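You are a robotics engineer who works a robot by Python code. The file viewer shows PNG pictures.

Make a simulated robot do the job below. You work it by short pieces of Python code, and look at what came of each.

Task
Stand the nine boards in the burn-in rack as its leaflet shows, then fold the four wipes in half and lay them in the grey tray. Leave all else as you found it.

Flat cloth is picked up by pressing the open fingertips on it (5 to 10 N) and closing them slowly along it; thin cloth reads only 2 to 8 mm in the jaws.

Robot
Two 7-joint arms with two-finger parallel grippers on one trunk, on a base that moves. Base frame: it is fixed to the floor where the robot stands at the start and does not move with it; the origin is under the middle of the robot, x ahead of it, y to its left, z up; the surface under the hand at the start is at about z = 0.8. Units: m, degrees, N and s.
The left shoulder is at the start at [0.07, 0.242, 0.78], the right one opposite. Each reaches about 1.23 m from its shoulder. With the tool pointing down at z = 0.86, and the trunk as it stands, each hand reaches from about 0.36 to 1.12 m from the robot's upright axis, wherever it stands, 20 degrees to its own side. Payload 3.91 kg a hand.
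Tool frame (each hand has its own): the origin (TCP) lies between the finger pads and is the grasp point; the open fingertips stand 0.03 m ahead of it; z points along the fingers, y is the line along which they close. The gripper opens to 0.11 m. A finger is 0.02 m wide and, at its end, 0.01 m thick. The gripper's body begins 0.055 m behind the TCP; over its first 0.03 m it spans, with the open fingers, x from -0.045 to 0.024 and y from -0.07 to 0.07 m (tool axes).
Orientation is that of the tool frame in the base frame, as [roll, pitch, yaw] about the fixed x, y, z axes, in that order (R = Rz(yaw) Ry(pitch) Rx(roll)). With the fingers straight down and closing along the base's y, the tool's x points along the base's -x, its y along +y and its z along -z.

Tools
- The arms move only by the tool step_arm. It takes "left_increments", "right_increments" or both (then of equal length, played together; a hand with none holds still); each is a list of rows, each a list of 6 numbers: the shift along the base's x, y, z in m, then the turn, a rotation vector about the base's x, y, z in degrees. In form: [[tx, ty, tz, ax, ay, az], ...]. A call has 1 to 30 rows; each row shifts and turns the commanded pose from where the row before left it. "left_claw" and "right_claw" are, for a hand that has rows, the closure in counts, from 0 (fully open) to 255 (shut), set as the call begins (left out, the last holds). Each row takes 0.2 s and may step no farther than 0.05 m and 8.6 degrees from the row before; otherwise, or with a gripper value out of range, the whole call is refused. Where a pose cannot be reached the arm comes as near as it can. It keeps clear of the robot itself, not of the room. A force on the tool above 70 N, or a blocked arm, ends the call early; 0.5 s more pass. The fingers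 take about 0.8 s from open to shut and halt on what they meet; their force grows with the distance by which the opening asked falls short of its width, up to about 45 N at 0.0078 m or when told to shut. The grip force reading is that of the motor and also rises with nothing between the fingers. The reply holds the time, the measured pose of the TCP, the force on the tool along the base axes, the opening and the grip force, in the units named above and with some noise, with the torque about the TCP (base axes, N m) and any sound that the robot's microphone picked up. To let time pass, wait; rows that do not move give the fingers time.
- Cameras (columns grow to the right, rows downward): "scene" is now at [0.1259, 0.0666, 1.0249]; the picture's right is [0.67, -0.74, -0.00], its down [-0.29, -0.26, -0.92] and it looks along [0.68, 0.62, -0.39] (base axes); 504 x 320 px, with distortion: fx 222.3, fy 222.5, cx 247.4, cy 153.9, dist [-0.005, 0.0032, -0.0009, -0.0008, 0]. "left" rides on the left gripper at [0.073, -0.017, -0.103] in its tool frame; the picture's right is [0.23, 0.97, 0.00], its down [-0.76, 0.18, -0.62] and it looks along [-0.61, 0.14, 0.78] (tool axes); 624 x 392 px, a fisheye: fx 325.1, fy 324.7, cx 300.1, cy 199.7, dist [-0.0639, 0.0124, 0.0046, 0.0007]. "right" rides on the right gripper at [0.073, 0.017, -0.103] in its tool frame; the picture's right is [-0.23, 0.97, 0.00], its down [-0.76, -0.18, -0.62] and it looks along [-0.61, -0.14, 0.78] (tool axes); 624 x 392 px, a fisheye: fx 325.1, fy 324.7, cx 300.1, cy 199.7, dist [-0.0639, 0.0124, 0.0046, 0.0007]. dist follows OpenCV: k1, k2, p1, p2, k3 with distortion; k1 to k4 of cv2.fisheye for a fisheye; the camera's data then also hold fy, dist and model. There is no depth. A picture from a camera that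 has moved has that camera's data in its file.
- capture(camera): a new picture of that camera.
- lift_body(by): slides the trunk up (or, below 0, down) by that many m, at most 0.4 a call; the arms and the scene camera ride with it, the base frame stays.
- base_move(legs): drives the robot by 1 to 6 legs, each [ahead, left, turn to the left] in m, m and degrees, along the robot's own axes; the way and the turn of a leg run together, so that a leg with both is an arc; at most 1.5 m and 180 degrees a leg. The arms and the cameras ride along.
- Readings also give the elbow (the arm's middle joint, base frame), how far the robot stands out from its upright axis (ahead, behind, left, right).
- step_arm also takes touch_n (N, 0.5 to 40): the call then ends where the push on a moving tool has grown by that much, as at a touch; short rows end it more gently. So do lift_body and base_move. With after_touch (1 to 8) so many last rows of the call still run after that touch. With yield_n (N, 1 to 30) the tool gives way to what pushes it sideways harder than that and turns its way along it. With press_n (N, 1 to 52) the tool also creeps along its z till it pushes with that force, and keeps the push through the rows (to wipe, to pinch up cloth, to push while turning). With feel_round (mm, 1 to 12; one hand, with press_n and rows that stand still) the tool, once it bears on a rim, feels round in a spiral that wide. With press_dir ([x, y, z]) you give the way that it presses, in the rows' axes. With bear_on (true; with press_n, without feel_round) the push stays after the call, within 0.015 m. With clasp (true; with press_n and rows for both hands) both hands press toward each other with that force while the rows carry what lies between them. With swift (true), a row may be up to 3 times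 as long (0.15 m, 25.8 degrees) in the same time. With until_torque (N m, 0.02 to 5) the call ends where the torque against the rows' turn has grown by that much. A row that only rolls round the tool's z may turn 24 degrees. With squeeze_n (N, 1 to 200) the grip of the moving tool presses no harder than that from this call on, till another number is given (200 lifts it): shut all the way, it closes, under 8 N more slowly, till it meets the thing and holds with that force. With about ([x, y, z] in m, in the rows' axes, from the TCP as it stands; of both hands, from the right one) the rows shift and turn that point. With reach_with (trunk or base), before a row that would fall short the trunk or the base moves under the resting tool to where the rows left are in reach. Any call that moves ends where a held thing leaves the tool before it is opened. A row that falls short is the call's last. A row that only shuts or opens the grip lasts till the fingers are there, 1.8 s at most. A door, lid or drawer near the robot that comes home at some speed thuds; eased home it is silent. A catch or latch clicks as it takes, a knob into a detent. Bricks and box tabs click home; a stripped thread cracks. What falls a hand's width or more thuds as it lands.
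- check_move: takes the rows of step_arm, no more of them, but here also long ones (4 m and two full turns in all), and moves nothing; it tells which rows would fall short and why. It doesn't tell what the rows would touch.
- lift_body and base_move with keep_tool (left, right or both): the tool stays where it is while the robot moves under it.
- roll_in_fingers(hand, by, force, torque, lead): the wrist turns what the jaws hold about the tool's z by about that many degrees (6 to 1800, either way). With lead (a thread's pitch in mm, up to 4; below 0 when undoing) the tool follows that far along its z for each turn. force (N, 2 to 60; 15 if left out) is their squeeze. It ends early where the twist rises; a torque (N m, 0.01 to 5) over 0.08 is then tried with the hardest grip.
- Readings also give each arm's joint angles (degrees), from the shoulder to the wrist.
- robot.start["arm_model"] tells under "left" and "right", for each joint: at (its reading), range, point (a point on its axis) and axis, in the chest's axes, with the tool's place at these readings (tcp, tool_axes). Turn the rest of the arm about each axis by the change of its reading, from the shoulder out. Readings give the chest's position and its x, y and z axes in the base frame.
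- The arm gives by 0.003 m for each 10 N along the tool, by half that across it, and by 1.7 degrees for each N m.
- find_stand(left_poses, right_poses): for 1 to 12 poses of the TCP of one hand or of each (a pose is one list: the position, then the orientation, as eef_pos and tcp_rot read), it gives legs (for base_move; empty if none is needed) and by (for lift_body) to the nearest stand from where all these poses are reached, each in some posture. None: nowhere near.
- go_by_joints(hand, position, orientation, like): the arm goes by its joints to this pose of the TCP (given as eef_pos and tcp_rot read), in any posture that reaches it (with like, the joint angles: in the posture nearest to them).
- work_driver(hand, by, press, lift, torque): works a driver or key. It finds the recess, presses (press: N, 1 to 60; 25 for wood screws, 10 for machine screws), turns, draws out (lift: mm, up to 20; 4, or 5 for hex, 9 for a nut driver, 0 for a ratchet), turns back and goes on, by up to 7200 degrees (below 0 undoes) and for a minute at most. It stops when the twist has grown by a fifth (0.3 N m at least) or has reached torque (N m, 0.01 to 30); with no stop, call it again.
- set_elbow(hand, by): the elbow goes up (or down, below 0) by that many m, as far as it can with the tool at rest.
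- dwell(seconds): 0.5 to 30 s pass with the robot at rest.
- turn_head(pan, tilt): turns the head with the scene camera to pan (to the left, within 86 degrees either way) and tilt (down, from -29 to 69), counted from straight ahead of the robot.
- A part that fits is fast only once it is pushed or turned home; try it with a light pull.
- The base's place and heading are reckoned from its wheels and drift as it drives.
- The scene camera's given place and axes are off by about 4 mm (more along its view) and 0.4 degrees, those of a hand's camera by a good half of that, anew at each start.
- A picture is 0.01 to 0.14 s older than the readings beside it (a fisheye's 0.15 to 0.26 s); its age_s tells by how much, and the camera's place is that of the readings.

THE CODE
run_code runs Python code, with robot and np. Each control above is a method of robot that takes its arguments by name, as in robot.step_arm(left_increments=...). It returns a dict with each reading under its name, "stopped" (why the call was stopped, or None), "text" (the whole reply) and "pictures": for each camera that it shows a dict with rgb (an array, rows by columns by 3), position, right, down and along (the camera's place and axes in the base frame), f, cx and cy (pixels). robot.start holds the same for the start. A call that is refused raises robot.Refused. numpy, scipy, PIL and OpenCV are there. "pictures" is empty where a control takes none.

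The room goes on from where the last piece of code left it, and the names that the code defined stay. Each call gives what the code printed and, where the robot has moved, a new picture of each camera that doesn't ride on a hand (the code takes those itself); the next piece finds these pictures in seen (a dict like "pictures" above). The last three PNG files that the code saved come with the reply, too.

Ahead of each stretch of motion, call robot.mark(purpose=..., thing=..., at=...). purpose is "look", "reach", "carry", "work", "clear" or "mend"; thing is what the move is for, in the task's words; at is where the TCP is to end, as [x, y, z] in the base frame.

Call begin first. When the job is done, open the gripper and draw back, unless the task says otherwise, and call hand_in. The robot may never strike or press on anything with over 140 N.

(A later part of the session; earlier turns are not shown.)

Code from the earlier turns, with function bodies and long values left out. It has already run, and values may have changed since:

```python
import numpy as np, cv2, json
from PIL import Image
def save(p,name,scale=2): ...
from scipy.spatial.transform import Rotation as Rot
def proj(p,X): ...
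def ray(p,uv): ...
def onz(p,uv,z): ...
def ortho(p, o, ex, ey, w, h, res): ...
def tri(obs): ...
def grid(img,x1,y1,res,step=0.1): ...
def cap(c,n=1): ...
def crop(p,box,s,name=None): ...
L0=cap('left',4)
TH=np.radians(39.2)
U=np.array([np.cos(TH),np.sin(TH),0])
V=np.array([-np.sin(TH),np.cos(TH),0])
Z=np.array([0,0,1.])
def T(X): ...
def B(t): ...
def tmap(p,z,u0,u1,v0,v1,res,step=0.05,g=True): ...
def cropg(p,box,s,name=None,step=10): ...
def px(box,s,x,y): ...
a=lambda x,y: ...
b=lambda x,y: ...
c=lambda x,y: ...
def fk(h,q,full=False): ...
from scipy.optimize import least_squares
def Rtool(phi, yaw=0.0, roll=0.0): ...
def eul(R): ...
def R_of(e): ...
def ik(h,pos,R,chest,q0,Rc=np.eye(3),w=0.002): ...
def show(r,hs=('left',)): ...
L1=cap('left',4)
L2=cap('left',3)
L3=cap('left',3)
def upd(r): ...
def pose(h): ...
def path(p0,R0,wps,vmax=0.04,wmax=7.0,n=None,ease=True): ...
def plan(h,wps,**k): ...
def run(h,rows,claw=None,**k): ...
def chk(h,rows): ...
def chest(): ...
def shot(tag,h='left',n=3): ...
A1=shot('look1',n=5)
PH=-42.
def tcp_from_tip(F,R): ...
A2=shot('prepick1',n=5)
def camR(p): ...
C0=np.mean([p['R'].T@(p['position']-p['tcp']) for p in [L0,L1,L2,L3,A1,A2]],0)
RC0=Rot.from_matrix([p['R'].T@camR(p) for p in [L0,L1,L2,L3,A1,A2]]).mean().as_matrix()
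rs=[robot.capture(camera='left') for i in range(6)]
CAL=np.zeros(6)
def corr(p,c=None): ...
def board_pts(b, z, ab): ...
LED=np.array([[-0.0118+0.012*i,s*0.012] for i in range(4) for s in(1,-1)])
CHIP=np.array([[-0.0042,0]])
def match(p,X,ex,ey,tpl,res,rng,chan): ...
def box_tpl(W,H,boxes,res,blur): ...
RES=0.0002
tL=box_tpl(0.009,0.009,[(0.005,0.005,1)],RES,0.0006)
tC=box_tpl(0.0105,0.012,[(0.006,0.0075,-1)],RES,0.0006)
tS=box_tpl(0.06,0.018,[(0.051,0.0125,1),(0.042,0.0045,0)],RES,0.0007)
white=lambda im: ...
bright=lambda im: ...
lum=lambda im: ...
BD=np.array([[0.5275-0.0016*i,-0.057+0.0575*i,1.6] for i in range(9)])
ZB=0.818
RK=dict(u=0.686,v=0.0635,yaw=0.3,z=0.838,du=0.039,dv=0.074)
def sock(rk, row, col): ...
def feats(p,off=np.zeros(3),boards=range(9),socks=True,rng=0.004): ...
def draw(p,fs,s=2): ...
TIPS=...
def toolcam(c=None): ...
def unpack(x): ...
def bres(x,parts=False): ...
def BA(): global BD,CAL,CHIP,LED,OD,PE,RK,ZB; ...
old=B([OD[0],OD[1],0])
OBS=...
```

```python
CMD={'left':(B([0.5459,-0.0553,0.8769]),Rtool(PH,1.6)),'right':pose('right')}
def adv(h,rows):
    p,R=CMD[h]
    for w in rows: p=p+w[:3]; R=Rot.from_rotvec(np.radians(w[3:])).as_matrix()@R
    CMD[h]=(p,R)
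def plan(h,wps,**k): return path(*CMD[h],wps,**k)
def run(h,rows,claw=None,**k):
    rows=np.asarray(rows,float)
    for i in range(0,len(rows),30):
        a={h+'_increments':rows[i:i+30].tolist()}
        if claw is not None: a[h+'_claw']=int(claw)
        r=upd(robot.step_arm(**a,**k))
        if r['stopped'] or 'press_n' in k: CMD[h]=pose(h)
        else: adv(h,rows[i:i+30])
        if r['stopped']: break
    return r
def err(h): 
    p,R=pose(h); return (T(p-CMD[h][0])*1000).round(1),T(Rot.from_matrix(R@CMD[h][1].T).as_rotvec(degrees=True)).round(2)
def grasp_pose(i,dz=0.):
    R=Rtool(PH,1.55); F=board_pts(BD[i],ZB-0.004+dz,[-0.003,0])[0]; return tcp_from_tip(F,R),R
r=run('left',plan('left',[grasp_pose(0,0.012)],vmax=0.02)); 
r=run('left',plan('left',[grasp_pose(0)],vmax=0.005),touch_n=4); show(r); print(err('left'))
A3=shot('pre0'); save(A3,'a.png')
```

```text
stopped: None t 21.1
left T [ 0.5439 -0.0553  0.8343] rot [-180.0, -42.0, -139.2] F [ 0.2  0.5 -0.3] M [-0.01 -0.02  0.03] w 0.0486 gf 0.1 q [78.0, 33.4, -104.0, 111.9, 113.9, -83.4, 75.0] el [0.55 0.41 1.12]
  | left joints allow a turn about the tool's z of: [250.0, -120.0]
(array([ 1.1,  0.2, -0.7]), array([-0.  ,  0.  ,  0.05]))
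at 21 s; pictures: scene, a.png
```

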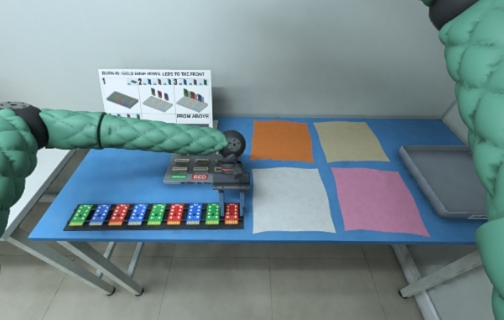

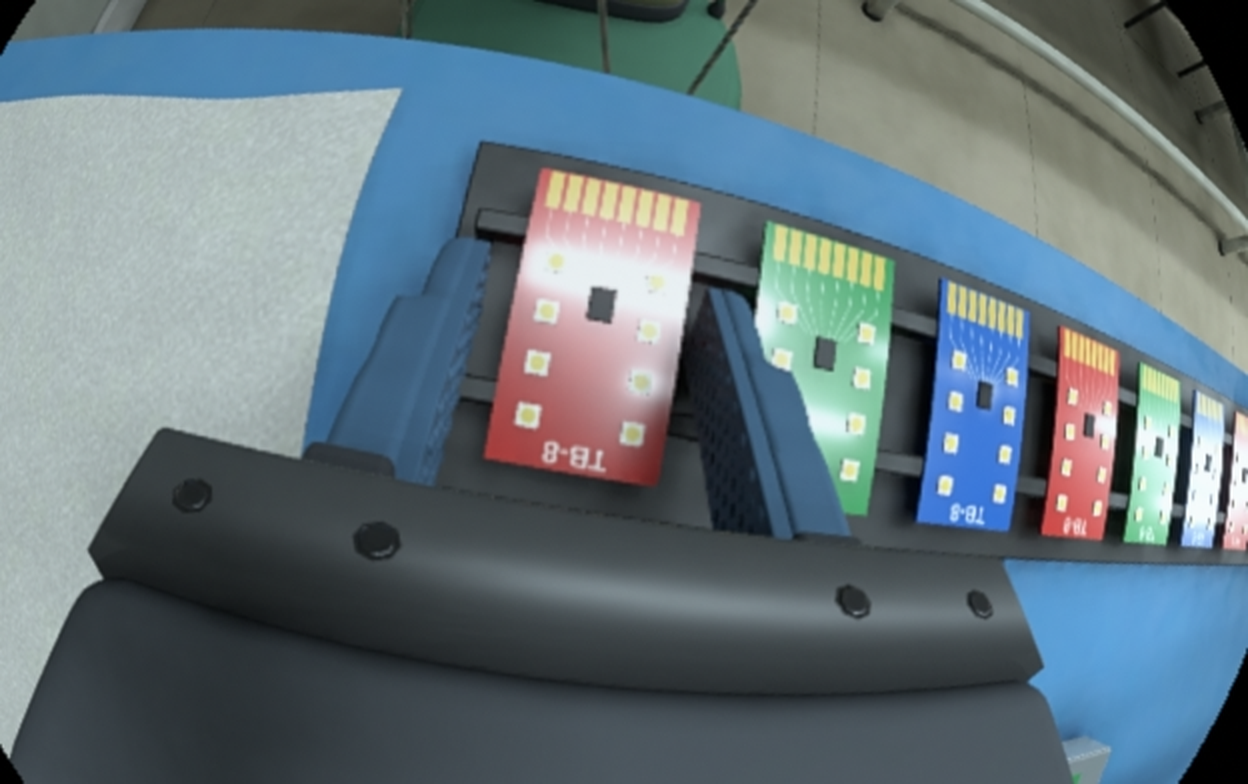

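```python
r=run('left',np.zeros((1,6)),claw=255,squeeze_n=30); show(r); print(err('left'))
A4=shot('grip0'); save(A4,'a.png')
tLy=box_tpl(0.0045,0.0045,[(0.0028,0.0028,-1)],RES,0.0004)
tG=box_tpl(0.037,0.006,[],RES,0.0004)
def held(p,guess,show_=None):
    # board pose in the tool frame: origin at the middle of its LED face, axes (along from gold to top, left, normal)
    q=toolcam(); q['rgb']=p['rgb']; o,Rb_=guess
    for it in range(2):
        ab=[];uv=[]
        for k,w in enumerate(np.r_[LED,CHIP]):
            X=o+Rb_@np.r_[w,0]; rng=0.003 if it==0 else 0.0012
            m=match(q,X,-Rb_[:,1],-Rb_[:,0],tL if k<8 else tC,RES,rng,(lambda im:im[...,:2].min(2)) if k<8 else bright)
            if m and m[1]>0.8: ab.append(np.r_[w,0]); uv.append(m[0])
        ab=np.array(ab);uv=np.array(uv)
        def f(x):
            Rn=Rb_@Rot.from_rotvec(np.radians(x[3:])).as_matrix()
            return np.r_[((proj(q,o+x[:3]/1000+ab@Rn.T)-uv)/0.2).ravel(),x[3:]/3]
        s=least_squares(f,np.zeros(6),loss='soft_l1'); o=o+s.x[:3]/1000; Rb_=Rb_@Rot.from_rotvec(np.radians(s.x[3:])).as_matrix()
    return o,Rb_,len(ab),float(np.sqrt(np.mean(s.fun[:-3]**2))*0.2)
def nominal(i):
    p,R=grasp_pose(i); Rw=Rot.from_rotvec(Z*(TH+np.radians(BD[i][2]))).as_matrix()
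    return R.T@(board_pts(BD[i],ZB,[0,0])[0]-p),R.T@Rw
NOM=nominal(0)
def rep(H): print('held: off mm (along,left,normal)',(NOM[1].T@(H[0]-NOM[0])*1000).round(2),'rot',Rot.from_matrix(NOM[1].T@H[1]).as_rotvec(degrees=True).round(2),'n',H[2],'rms',round(H[3],2))
rep(held(A3,NOM)); H=held(A4,NOM); rep(H)
```

```text
stopped: None t 22.1
left T [ 0.5438 -0.0558  0.8342] rot [-179.7, -42.2, -139.4] F [-0.8  0.3  0.8] M [ 0.03  0.02 -0.01] w 0.0388 gf 26.8 q [77.9, 33.4, -103.9, 111.8, 114.0, -83.4, 74.8] el [0.55 0.42 1.12]
  | left joints allow a turn about the tool's z of: [250.0, -120.0]
(array([ 1.1, -0.3, -0.8]), array([-0.23,  0.19,  0.05]))
held: off mm (along,left,normal) [ 1.52  2.11 -2.36] rot [-2.13  0.38  0.03] n 4 rms 0.04
held: off mm (along,left,normal) [ 1.53 -0.23  0.42] rot [-1.98  1.72  0.02] n 4 rms 0.06
at 22 s; pictures: scene, a.png
```

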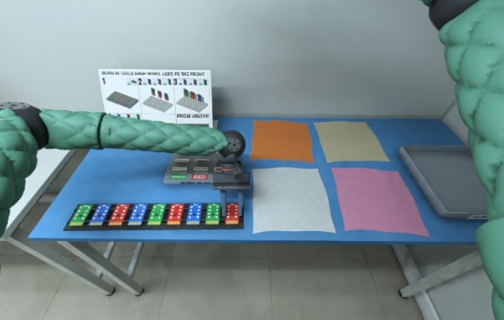

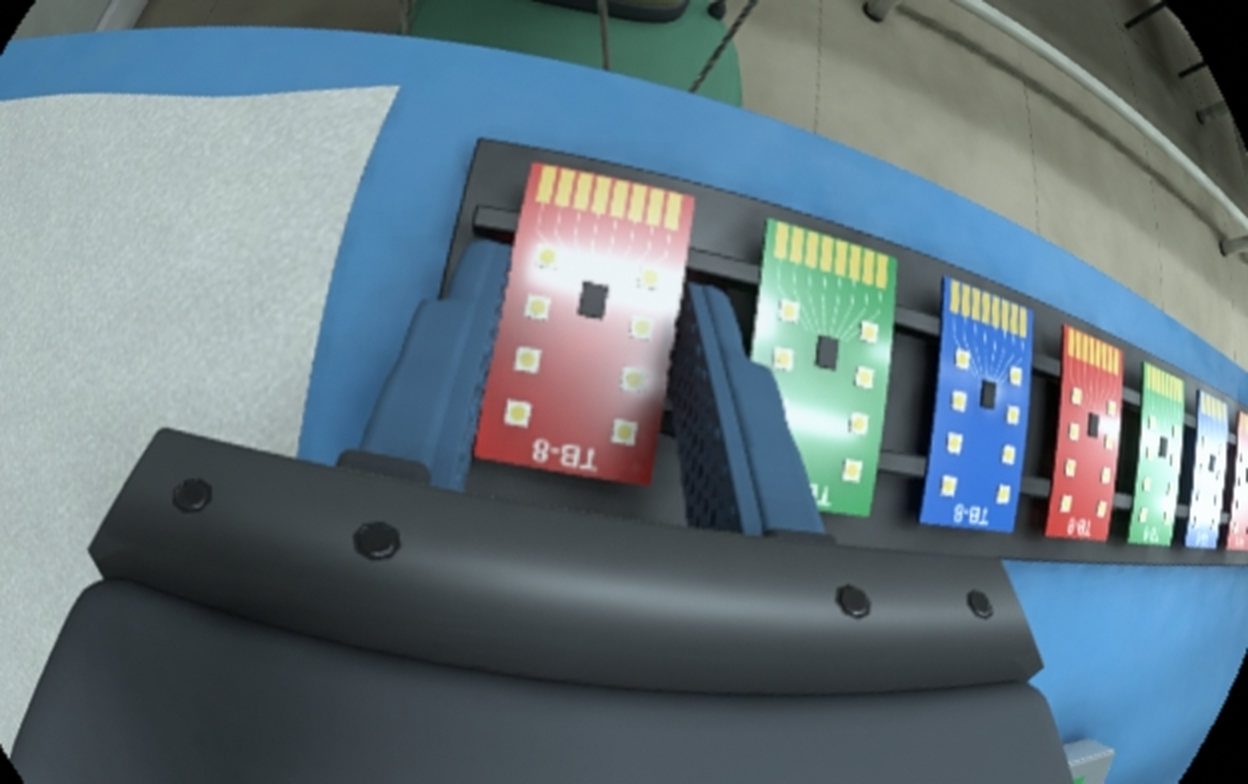

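```python
def ins_pose(row,col,H,h):   # h: height of the gold edge over the socket's top
    Rz=Rot.from_rotvec(Z*np.radians(RK['yaw'])).as_matrix(); Rw=np.stack([Z,Rz@V,-Rz@U],1)
    X=sock(RK,row,col)+Z*(h+0.035)+Rw[:,2]*0.0008
    R=Rw@H[1].T; return X-R@H[0],R
def carry_rows(row,col,H,h=0.012):
    p0,R0=CMD['left']; p1,R1=ins_pose(row,col,H,h)
    def Rm(s): return Rot.from_rotvec(Rot.from_matrix(R1@R0.T).as_rotvec()*s).as_matrix()@R0
    mid=(p0+p1)/2; mid[2]=p1[2]+0.025
    return plan('left',[(p0+Z*0.03,Rm(0.03)),(mid,Rm(0.55)),(p1+Z*0.016-U*0.008,Rm(0.98)),(p1,R1)],vmax=0.03)
rows=carry_rows(2,0,NOM); print(len(rows)); chk('left',rows)
robot.mark(purpose='carry',thing='red board',at=ins_pose(2,0,NOM,-0.008)[0].tolist())
r=run('left',rows); show(r); print(err('left'))
A5=shot('hover0',n=5); save(A5,'a.png')
H=held(A5,NOM); rep(H)
```

```text
16
every row is in reach
stopped: None t 25.7
left T [0.7507 0.0645 0.8994] rot [-179.8, 48.0, -140.5] F [-0.3 -0.  -0.3] M [ 0.02 -0.01 -0.04] w 0.0388 gf 27.0 q [86.7, 47.2, -111.3, 125.2, 22.5, -71.4, 97.6] el [0.49 0.52 1.2 ]
  | left joints allow a turn about the tool's z of: [300.0, -170.0]
(array([-0.2, -0.3,  0.9]), array([-0.15, -0.  , -0.07]))
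held: off mm (along,left,normal) [ 1.73 -0.19  0.31] rot [-0.5  -0.39  0.01] n 9 rms 0.22
at 26 s; pictures: scene, a.png
```

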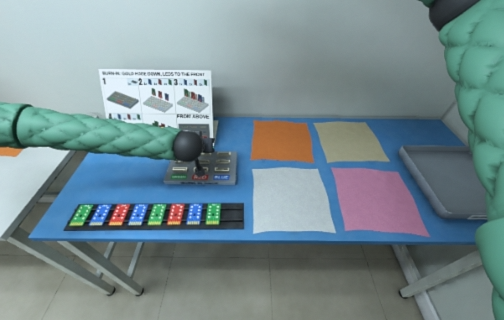

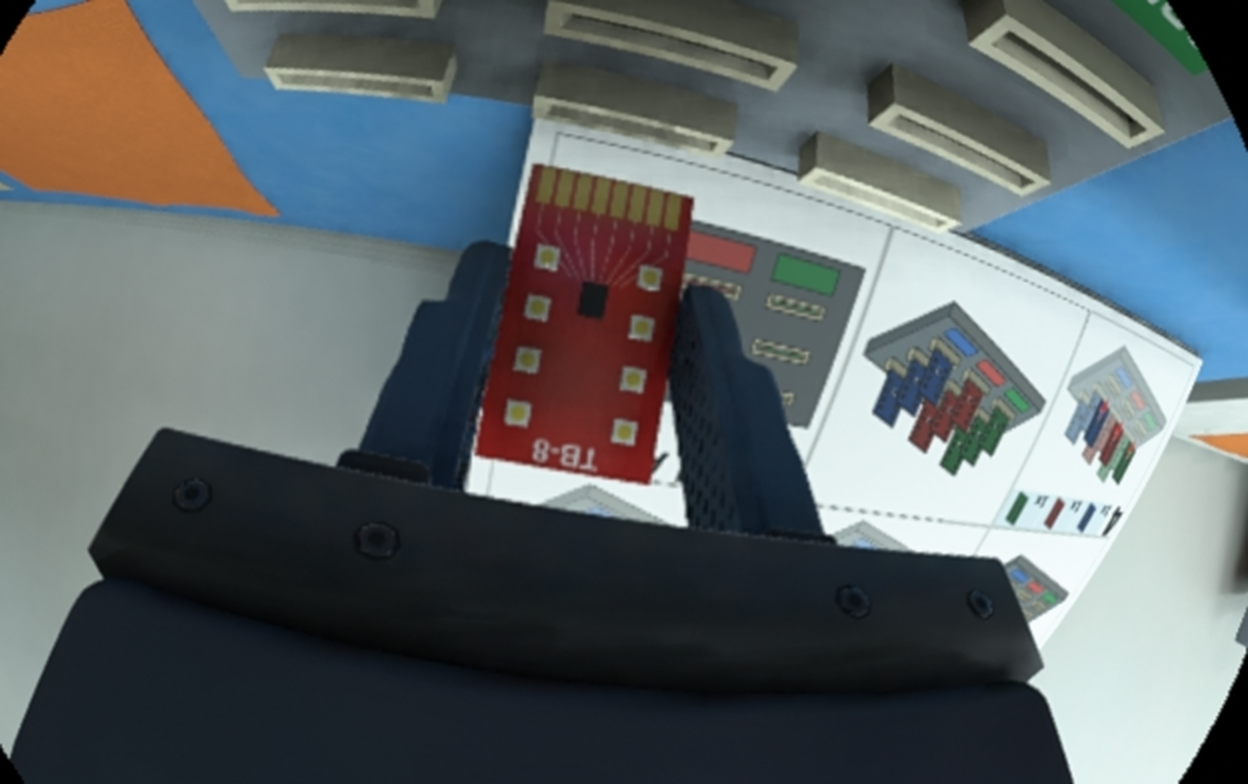

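```python
fs=feats(A5,boards=[]); print([(f[1],f[2],round(float(f[4]),2),(T(onz(corr(A5),f[3],RK['z'])[0]-sock(RK,f[1],f[2]))*1000).round(1)) for f in fs])
Image.fromarray(tmap(corr(A5),RK['z'],0.675,0.80,-0.05,0.18,0.00016,0.01)).save('b.png')
Image.fromarray(tmap(corr(L0),RK['z'],0.675,0.80,-0.05,0.18,0.00016,0.01)).save('c.png')
def sock_outline(row,col,w,d,dz=0): 
    X=sock(RK,row,col); Rz=Rot.from_rotvec(Z*np.radians(RK['yaw'])).as_matrix()
    return np.array([X+Rz@(U*a*d/2+V*b*w/2)+Z*dz for a,b in[(-1,-1),(-1,1),(1,1),(1,-1)]])
def overlay(p,box,s,polys,name):
    im=np.array(crop(p,box,s))
    for q,Xs,col in polys:
        for uv in proj(q,Xs): cv2.circle(im,tuple((((uv-box[:2])+.5)*s-.5).round().astype(int)),2,col,-1)
    Image.fromarray(im).save(name)
def hold_outline(H): return H[0]+np.array([[a*.035,b*.02,0] for a,b in[(-1,-1),(-1,1),(1,1),(1,-1)]])@H[1].T
overlay(A5,(230,0,510,130),5,[(corr(A5),sock_outline(r_,c_,0.051,0.012),(255,0,255)) for r_ in range(3) for c_ in(-1,0,1)]+[(toolcam(),hold_outline(H),(0,255,255))],'a.png')
```

```text
[(1, 1, 0.79, array([-2.4, -0.7,  0. ])), (2, -1, 0.81, array([-3. ,  5.1,  0. ])), (2, 1, 0.63, array([-3.3, -0.5,  0. ]))]
at 26 s; pictures: b.png, c.png, a.png
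```

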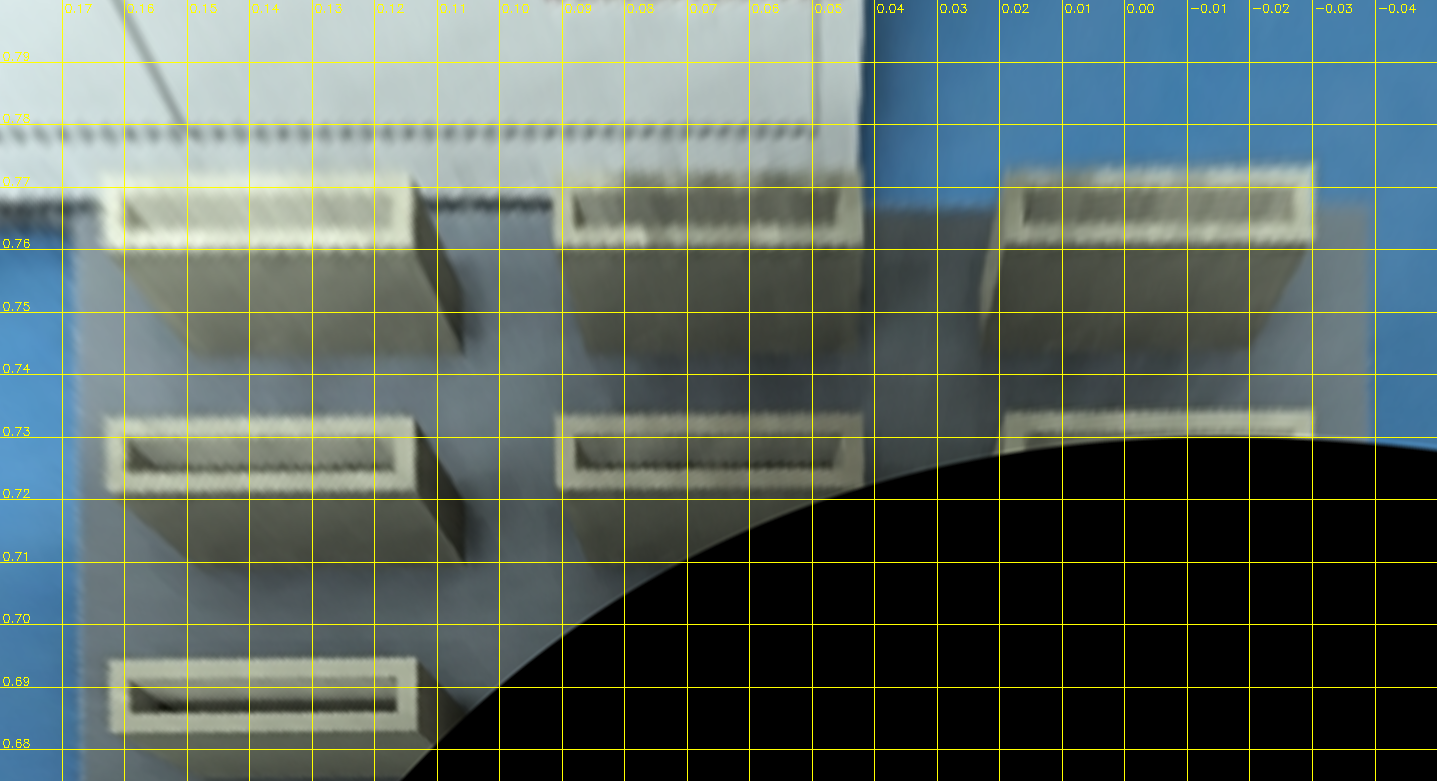

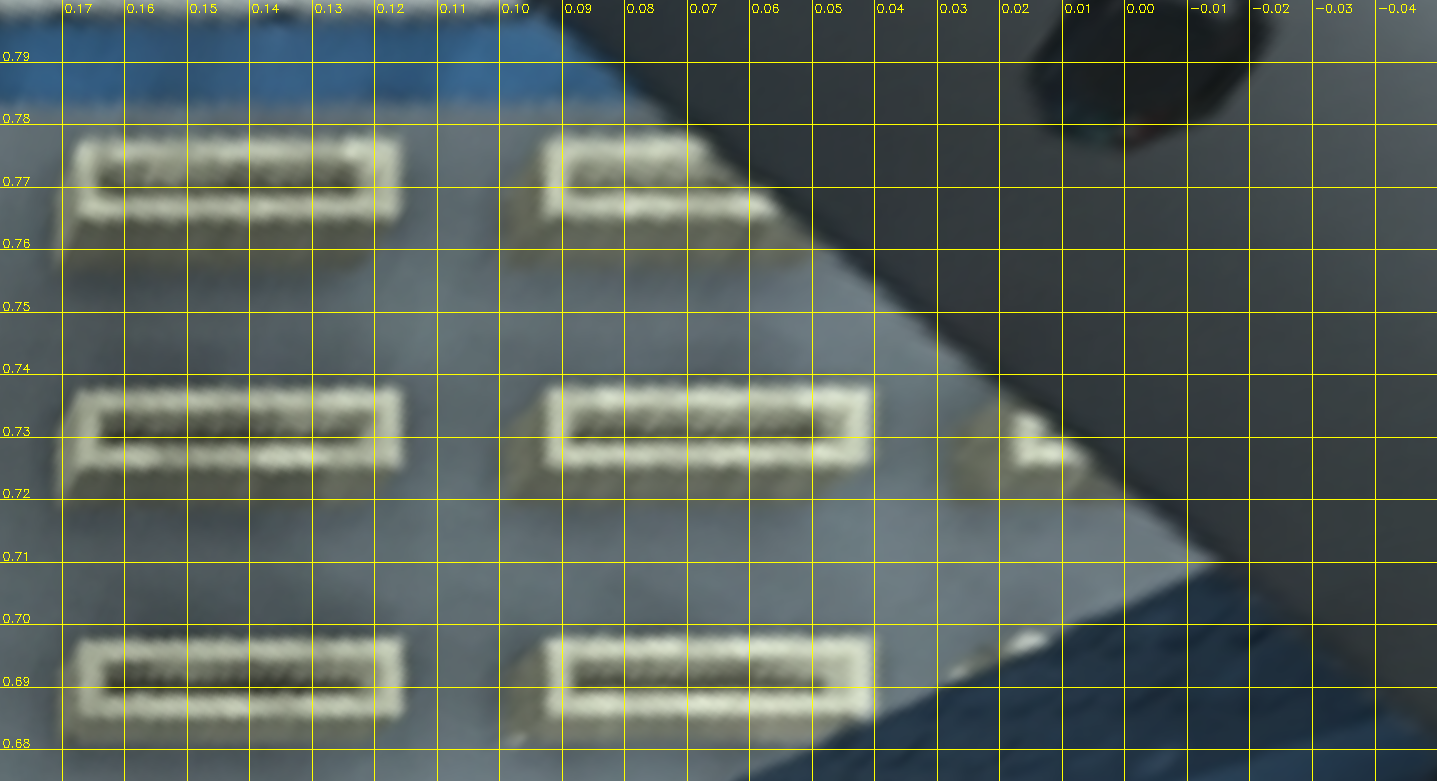

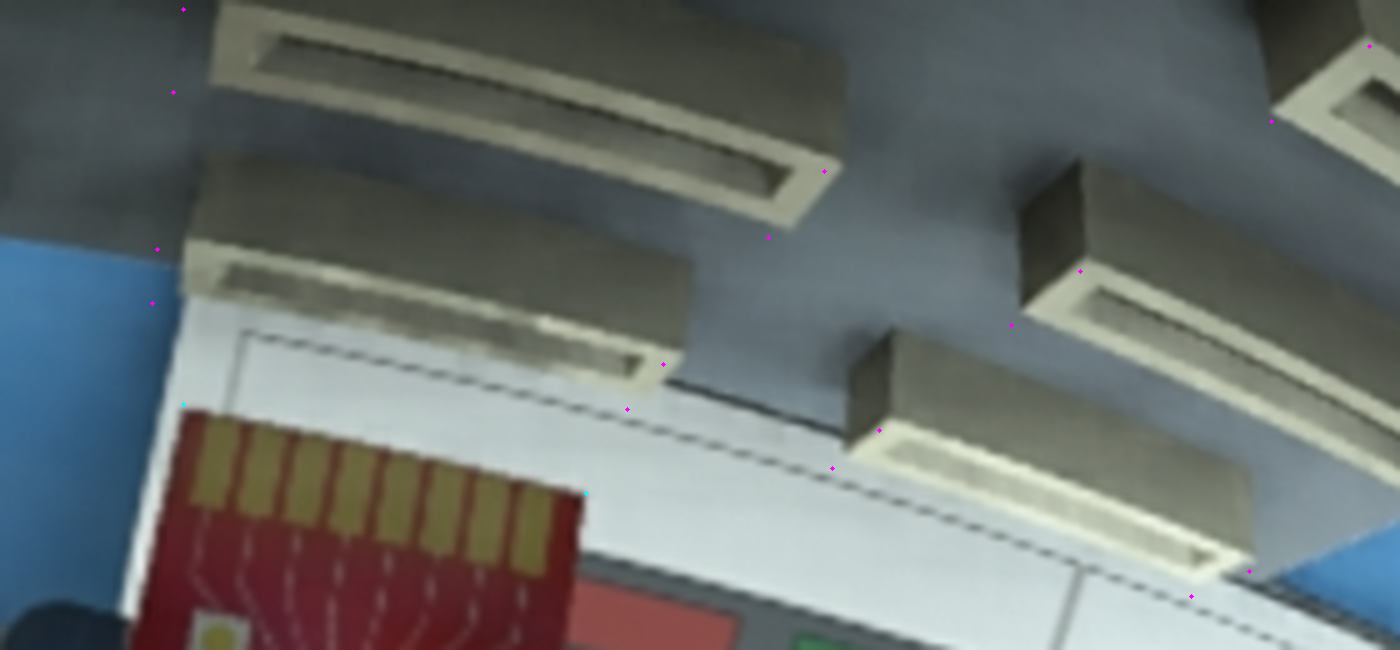

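```python
from scipy.ndimage import map_coordinates, gaussian_filter
DIM=[0.0516,0.012,0.0445,0.0062]
def rack_fit(p,socks,H=None,x0=None,free_dim=False,name=None,sig_rot=0.25):
    q=corr(p); g=gaussian_filter(p['rgb'].astype(np.float32),(0.6,0.6,0))
    rk=dict(RK,du=0.04,dv=0.075); C=sock(rk,1,0); Rz=Rot.from_rotvec(Z*np.radians(RK['yaw'])).as_matrix()
    items=[]
    for (r_,c_) in socks:
        for inner in(0,1):
            for s in(-1,1):
                for t in np.linspace(-.85,.85,12): items.append((r_,c_,inner,s,t,0))
                for t in np.linspace(-.5,.5,4 if not inner else 2): items.append((r_,c_,inner,t,s,1))
    I=np.array(items); cen=np.array([sock(rk,a,b) for a,b in I[:,:2]])
    def pts(x,dt=0):
        d=np.array(DIM)+x[6:]/1000; w=np.where(I[:,2]>0,d[2],d[0]); dd=np.where(I[:,2]>0,d[3],d[1])
        X=cen+np.outer(I[:,3]*dd/2+dt*I[:,5],Rz@U)+np.outer(I[:,4]*w/2+dt*(1-I[:,5]),Rz@V)
        return (X-C)@Rot.from_rotvec(B(np.radians(x[3:6]))).as_matrix().T+C+B(x[:3]/1000)
    x=np.zeros(10)
    if x0 is not None: x[:3]=x0
    mask=np.ones(g.shape[:2],np.uint8)
    if H is not None: cv2.fillConvexPoly(mask,proj(toolcam(),H[0]+np.array([[a*.036,b*.022,0] for a,b in[(-1,-1),(-1,1),(1,1),(1,-1)]])@H[1].T).astype(np.int32),0)
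    for rng in(4,2.5,1.5,1.5):
        uv=proj(q,pts(x)); tg=proj(q,pts(x,1e-4))-uv; tg/=np.linalg.norm(tg,axis=1,keepdims=True)+1e-12; n=np.c_[-tg[:,1],tg[:,0]]
        cuv=proj(q,(cen-C)@Rot.from_rotvec(B(np.radians(x[3:6]))).as_matrix().T+C+B(x[:3]/1000)+np.outer(I[:,4]*(1-I[:,5])*0.022,Rz@V))
        n*=np.sign(((cuv-uv)*n).sum(1))[:,None]*np.where(I[:,2]>0,-1,1)[:,None]   # toward the bright rim
        ss=np.arange(-rng,rng+.01,0.25); Sx=uv[:,None]+n[:,None]*ss[None,:,None]
        lum_=g[...,0]*.6+g[...,1]*.4
        pr=map_coordinates(lum_,[Sx[...,1],Sx[...,0]],order=1,mode='nearest'); gr=np.gradient(pr,axis=1)*4
        k=gr.argmax(1); st=gr.max(1)
        ok=(uv.min(1)>4)&(uv[:,0]<619)&(uv[:,1]<387)&(st>6)&(k>0)&(k<len(ss)-1)
        ok[ok]&=mask[uv[ok,1].astype(int),uv[ok,0].astype(int)]>0
        tgt=uv+n*ss[k][:,None]
        f=lambda y:np.r_[(((proj(q,pts(y))-tgt)*n).sum(1)/0.4)[ok],y[:3]/5,y[3:6]/sig_rot*3,y[6:]/(1 if free_dim else 0.01)]
        s=least_squares(f,x,loss='soft_l1'); x=s.x
    if name:
        im=np.array(Image.fromarray(p['rgb']).crop((100,0,624,200)).resize((524*3,600),Image.LANCZOS))
        for w,o in zip(proj(q,pts(x)),ok):
            if abs(w).max()<2000: cv2.circle(im,tuple((((w-[100,0])+.5)*3-.5).round().astype(int)),1,(255,0,255) if o else (0,0,255),-1)
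        Image.fromarray(im).save(name)
    def S(r_,c_): return (sock(rk,r_,c_)-C)@Rot.from_rotvec(B(np.radians(x[3:6]))).as_matrix().T+C+B(x[:3]/1000)
    return x,S,int(ok.sum()),float(np.median(abs(s.fun[:ok.sum()]))*0.4)
ALL=[(a,b) for a in range(3) for b in(-1,0,1)]
x,Sf,n,e=rack_fit(A5,ALL,H,x0=[2,2.7,-2.7],free_dim=True,name='a.png'); print(x,n,e,T(Sf(2,0)))
def gold_rel(p,H,Sx):
    # gold edge's middle (mid-thickness) relative to the slot's middle, table axes, mm
    tc=toolcam(); q=corr(p); Rt=camR(q)@camR(tc).T; pt=q['position']-Rt@tc['position']
    G=pt+Rt@(H[0]+H[1]@np.array([-0.035,0,-0.0008]))
    return T(G-Sx)*1000,T((Rt@H[1]).T)
print(gold_rel(A5,H,Sf(2,0)))
```

```text
[ 2.2689  2.6608 -3.3862 -0.0769 -0.3851  0.0411 -0.0075  0.1502  0.2299 -0.3348] 347 0.21849129011491555 [0.7723 0.0676 0.8313]
(array([-3.3997, -2.2978, 17.72  ]), array([[-0.0079,  0.001 ,  1.    ],
       [ 0.0048,  1.    , -0.001 ],
       [-1.    ,  0.0048, -0.0079]]))
at 26 s; pictures: a.png
```

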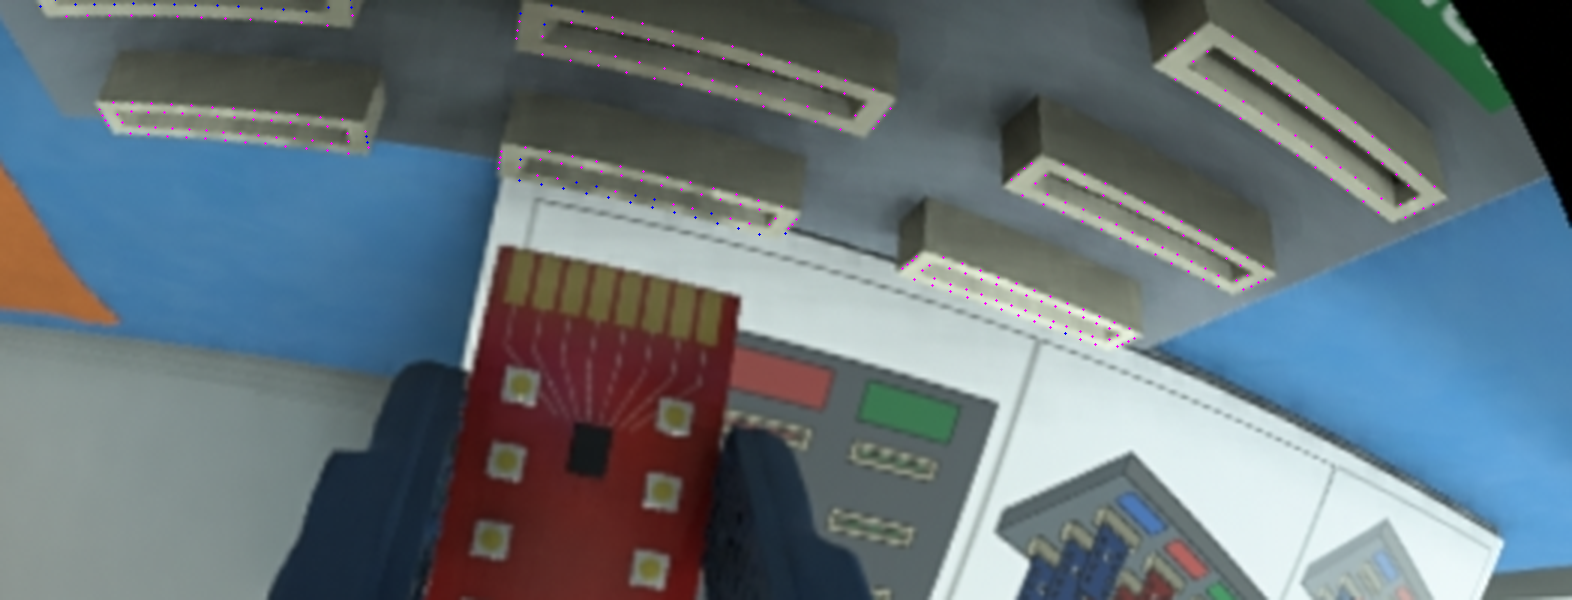

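```python
DIM=list(np.array(DIM)+x[6:]/1000)
p0,R0=CMD['left']; Rn=Rot.from_rotvec(B([0,np.radians(0.3),0])).as_matrix()@R0
r=run('left',plan('left',[(p0+B([0.0031,0.0023,-0.0137]),R0)],n=3)); show(r); print(err('left'))
A6=shot('hover0b',n=3); x,Sf,n,e=rack_fit(A6,ALL,H,x0=[2,2.7,-3]); print(x[:6],n,e,gold_rel(A6,H,Sf(2,0))[0])
r=run('left',[[0,0,-0.002,0,0,0]]*9,touch_n=4); show(r)
A7=shot('in0',n=3); save(A7,'a.png'); H2=held(A7,H[:2]); rep(H2); x,Sf,n,e=rack_fit(A7,ALL,H2,x0=[2,2.7,-3]); print(x[:6],n,e,gold_rel(A7,H2,Sf(2,0))[0])
```

```text
stopped: None t 26.7
left T [0.7537 0.0658 0.8851] rot [180.0, 48.1, -140.7] F [-0.2  0.3 -0.2] M [-0.02 -0.01  0.02] w 0.0388 gf 26.9 q [85.4, 47.2, -111.4, 124.2, 21.3, -70.7, 97.7] el [0.49 0.52 1.19]
  | left joints allow a turn about the tool's z of: [300.0, -170.0]
(array([-0.3, -1.3,  0.3]), array([-0.01, -0.1 , -0.12]))
[-0.7679  2.0974 -2.8883 -0.1663  0.0899  0.1358] 398 0.24504244011641152 [1.5561 0.3717 1.5711]
stopped: stopped in row 4 (left hand): the force on the tool changed by as much as was asked; the commanded pose now lies on the row's line, as far along as the tool got t 27.9
left T [0.7531 0.0665 0.881 ] rot [180.0, 48.0, -140.7] F [0.1 0.7 0.3] M [0.01 0.06 0.01] w 0.0388 gf 26.1 q [85.0, 47.1, -111.3, 124.1, 21.0, -70.7, 97.7] el [0.48 0.52 1.18]
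  | left joints allow a turn about the tool's z of: [300.0, -170.0]
  | stopped in row 4 (left hand): the force on the tool changed by as much as was asked; the commanded pose now lies on the row's line, as far along as the tool got
held: off mm (along,left,normal) [ 1.74 -0.21  0.52] rot [-1.38 -0.24  0.06] n 9 rms 0.25
[ 0.1366  2.282  -1.723   0.0666  0.0557 -0.0101] 383 0.24373686185965948 [ 0.5088 -0.4846 -3.3151]
at 28 s; pictures: scene, a.png
```

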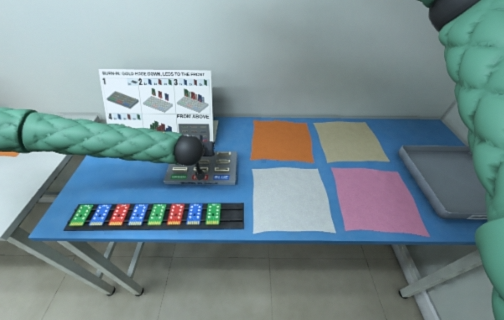

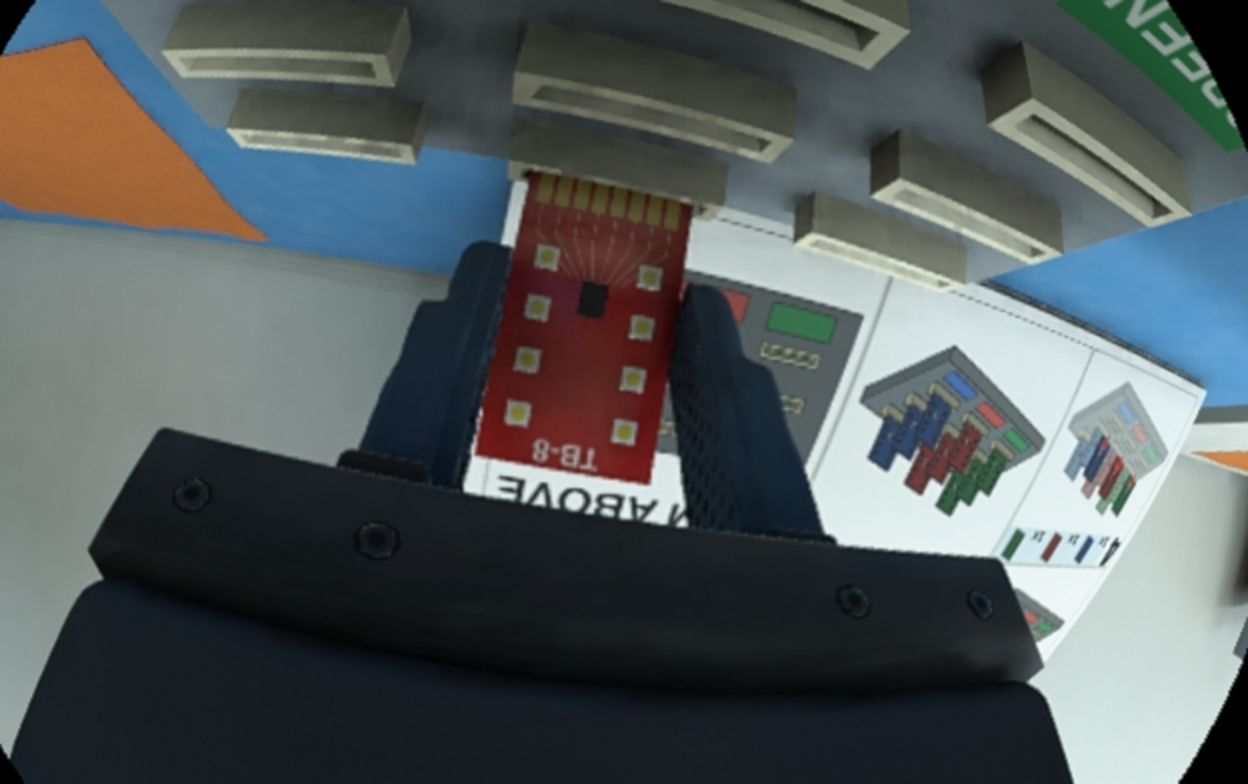

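```python
def look_in(row,col,H,name='a.png',socks=None):
    p=shot('in',n=3); H2=held(p,H[:2]); rep(H2); x,Sf,n,e=rack_fit(p,socks or ALL,H2,x0=[0.5,2.3,-2.5]); g=gold_rel(p,H2,Sf(row,col)); print('rack',x[:6].round(1),n,round(e,2),'gold',g[0].round(1),'lean',np.degrees(g[1][0,:2]).round(1))
    if name: crop(p,(180,20,440,260),4,name)
    return p,H2,g[0]
r=run('left',[[0,0,-0.002,0,0,0]]*7,touch_n=18); show(r)
p,H2,g=look_in(2,0,H)
```

```text
stopped: None t 29.6
left T [0.7525 0.0665 0.8707] rot [180.0, 48.4, -140.6] F [-2.6  1.4 11.8] M [ 0.03 -0.1  -0.05] w 0.0388 gf 26.1 q [83.8, 46.9, -111.2, 123.5, 19.6, -70.5, 98.0] el [0.49 0.52 1.18]
  | left joints allow a turn about the tool's z of: [300.0, -170.0]
held: off mm (along,left,normal) [ 1.73 -0.19  0.34] rot [-0.62 -0.86 -0.02] n 9 rms 0.25
rack [-0.1  0.8 -1.   0.  -0.1  0.1] 398 0.23 gold [  1.   -0.  -12.3] lean [-1.2 -0. ]
at 30 s; pictures: scene, a.png
```

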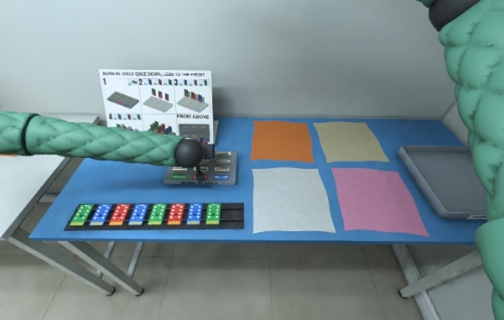

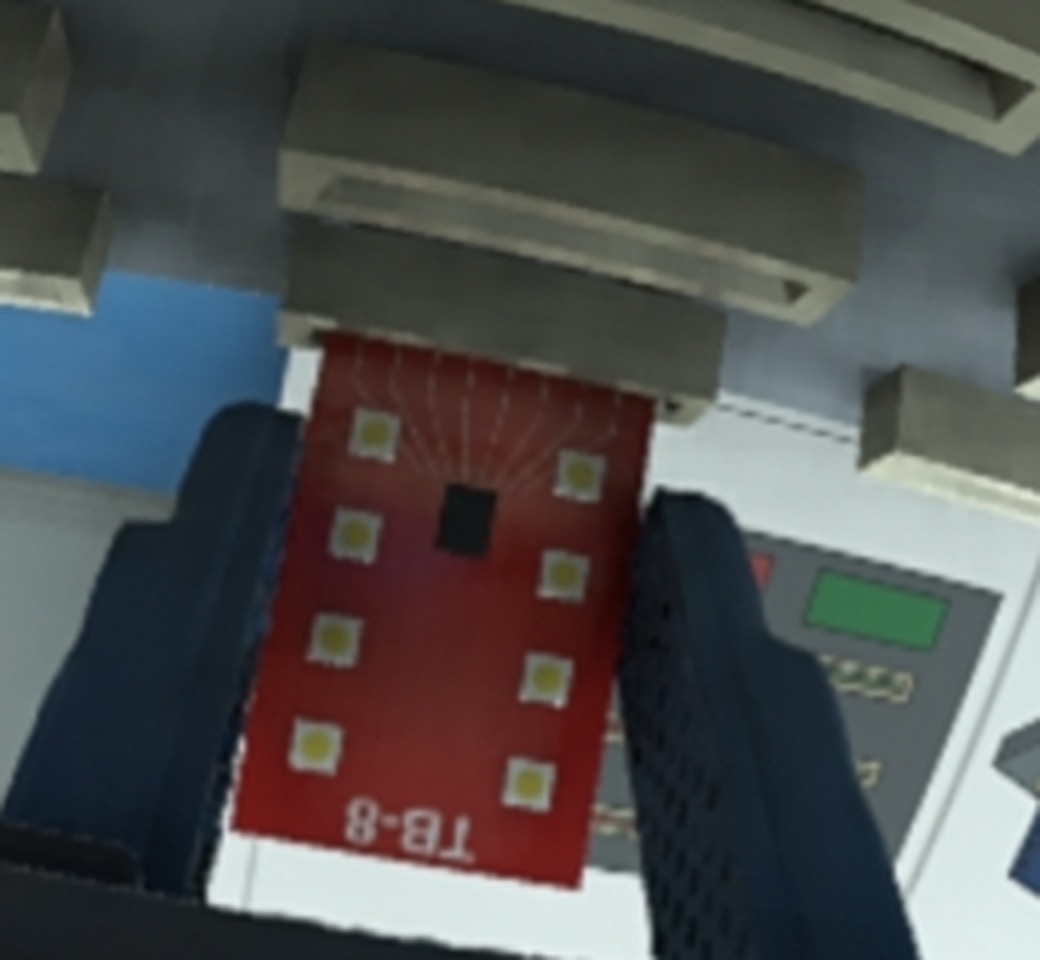

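```python
r=run('left',[[0,0,-0.0015,0,0,0]]*2+[[0]*6]*2); show(r); print(err('left'))
p,H2,g=look_in(2,0,H)
```

```text
stopped: None t 30.5
left T [0.7522 0.0663 0.8705] rot [180.0, 48.8, -140.8] F [-3.5  2.3 20. ] M [ 0.09 -0.22 -0.01] w 0.0388 gf 26.6 q [83.6, 46.9, -111.2, 123.4, 19.1, -70.5, 98.1] el [0.49 0.52 1.17]
  | left joints allow a turn about the tool's z of: [300.0, -170.0]
(array([-0.9, -0.2,  6.5]), array([ 0. , -0.8, -0.1]))
held: off mm (along,left,normal) [ 1.72 -0.19  0.28] rot [-0.6  -0.82 -0.02] n 9 rms 0.26
rack [-0.3  2.4 -0.7 -0.   0.2  0.1] 411 0.24 gold [  1.   -0.2 -12.3] lean [-1.5 -0.1]
at 31 s; pictures: scene, a.png
```

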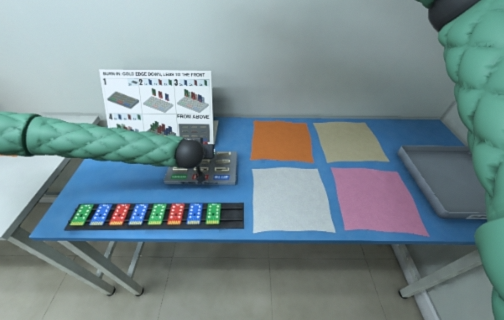

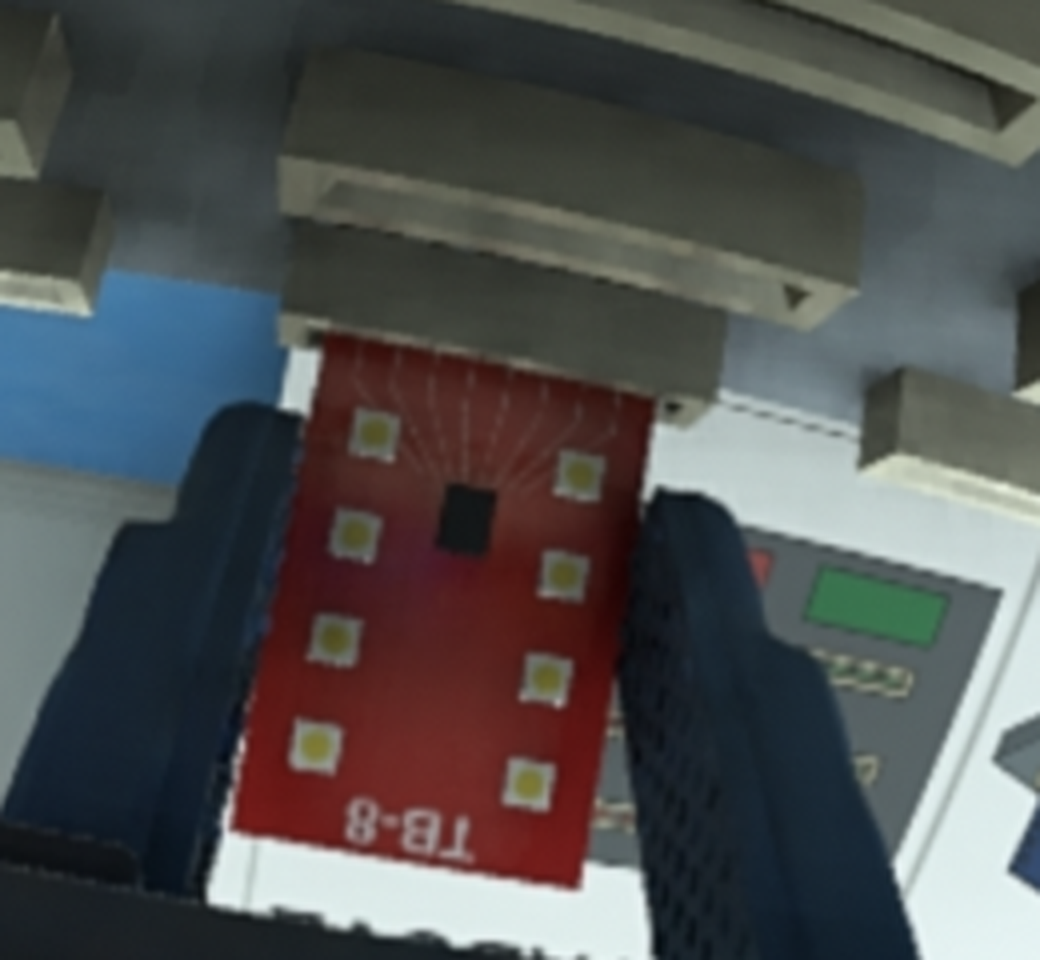

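```python
r=run('left',[[0,0,0.0038,0,0,0]]*2+[[0]*6]*3); show(r); print(err('left'))
p,H2,g=look_in(2,0,H)
```

```text
stopped: None t 31.6
left T [0.7528 0.0663 0.8709] rot [179.9, 48.0, -140.8] F [-3.1  0.9  2.1] M [ 0.    0.1  -0.05] w 0.0388 gf 27.0 q [83.8, 47.0, -110.9, 123.5, 20.2, -70.4, 97.6] el [0.48 0.52 1.17]
  | left joints allow a turn about the tool's z of: [300.0, -170.0]
(array([-0.3, -0.2, -0.7]), array([ 0.07,  0.  , -0.03]))
held: off mm (along,left,normal) [ 1.73 -0.2   0.31] rot [-0.59 -0.9  -0.02] n 9 rms 0.24
rack [-2.7  3.5 -2.   0.2  0.6  0. ] 94 0.59 gold [ 4.1 -2.5 -9.9] lean [-0.8  0.1]
at 32 s; pictures: scene, a.png
```

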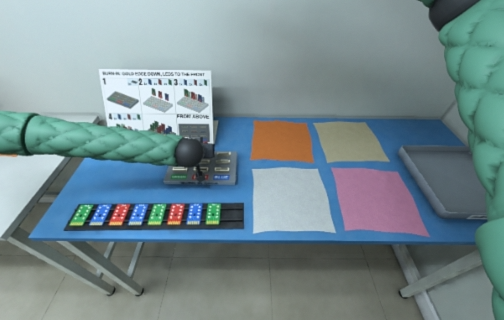

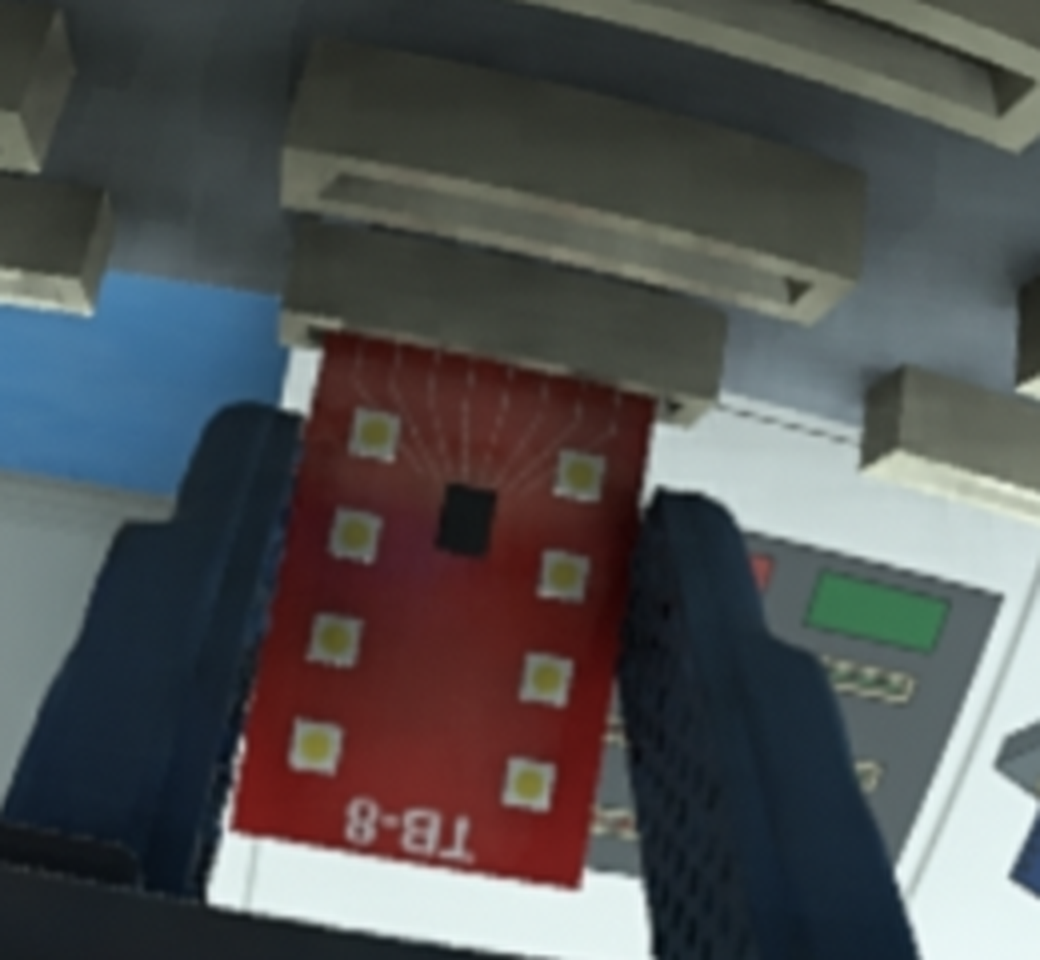

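```python
def rack_best(p,socks,H,x0=(0.3,2.2,-1.5)):
    best=None
    for d in [(0,0,0),(0,0,1.5),(0,0,-1.5),(0,1.5,0),(0,-1.5,0),(0,0,3),(0,0,-3)]:
        o=rack_fit(p,socks,H,x0=np.array(x0)+d); sc=o[2]/(o[3]+0.15)
        if best is None or sc>best[0]: best=(sc,o)
    return best[1]
def look_in(row,col,H,name='a.png',socks=None):
    p=shot('in',n=3); H2=held(p,H[:2]); rep(H2); x,Sf,n,e=rack_best(p,socks or ALL,H2); g=gold_rel(p,H2,Sf(row,col)); print('rack',x[:6].round(1),n,round(e,2),'gold',g[0].round(1),'lean',np.degrees(g[1][0,:2]).round(1))
    if name: crop(p,(180,20,440,260),4,name)
    return p,H2,g[0]
r=run('left',[list(B([-0.0007,0,0.002]))+[0,0,0]]+[[0]*6]*3); show(r); print(err('left'))
p,H2,g=look_in(2,0,H)
```

```text
stopped: None t 32.5
left T [0.7531 0.0673 0.875 ] rot [180.0, 48.1, -140.6] F [-0.4  0.2  1.4] M [ 0.    0.05 -0.05] w 0.0388 gf 26.6 q [83.9, 47.1, -110.8, 123.7, 20.3, -70.6, 97.5] el [0.48 0.52 1.18]
  | left joints allow a turn about the tool's z of: [300.0, -170.0]
(array([0.7, 0.8, 1.4]), array([ 0. , -0.1,  0.1]))
held: off mm (along,left,normal) [ 1.73 -0.19  0.31] rot [-0.83 -0.86 -0.02] n 9 rms 0.21
rack [ 0.8  2.8 -1.1  0.   0.1  0.1] 391 0.24 gold [  0.9   0.3 -10.1] lean [-0.8 -0. ]
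at 33 s; pictures: scene, a.png
```

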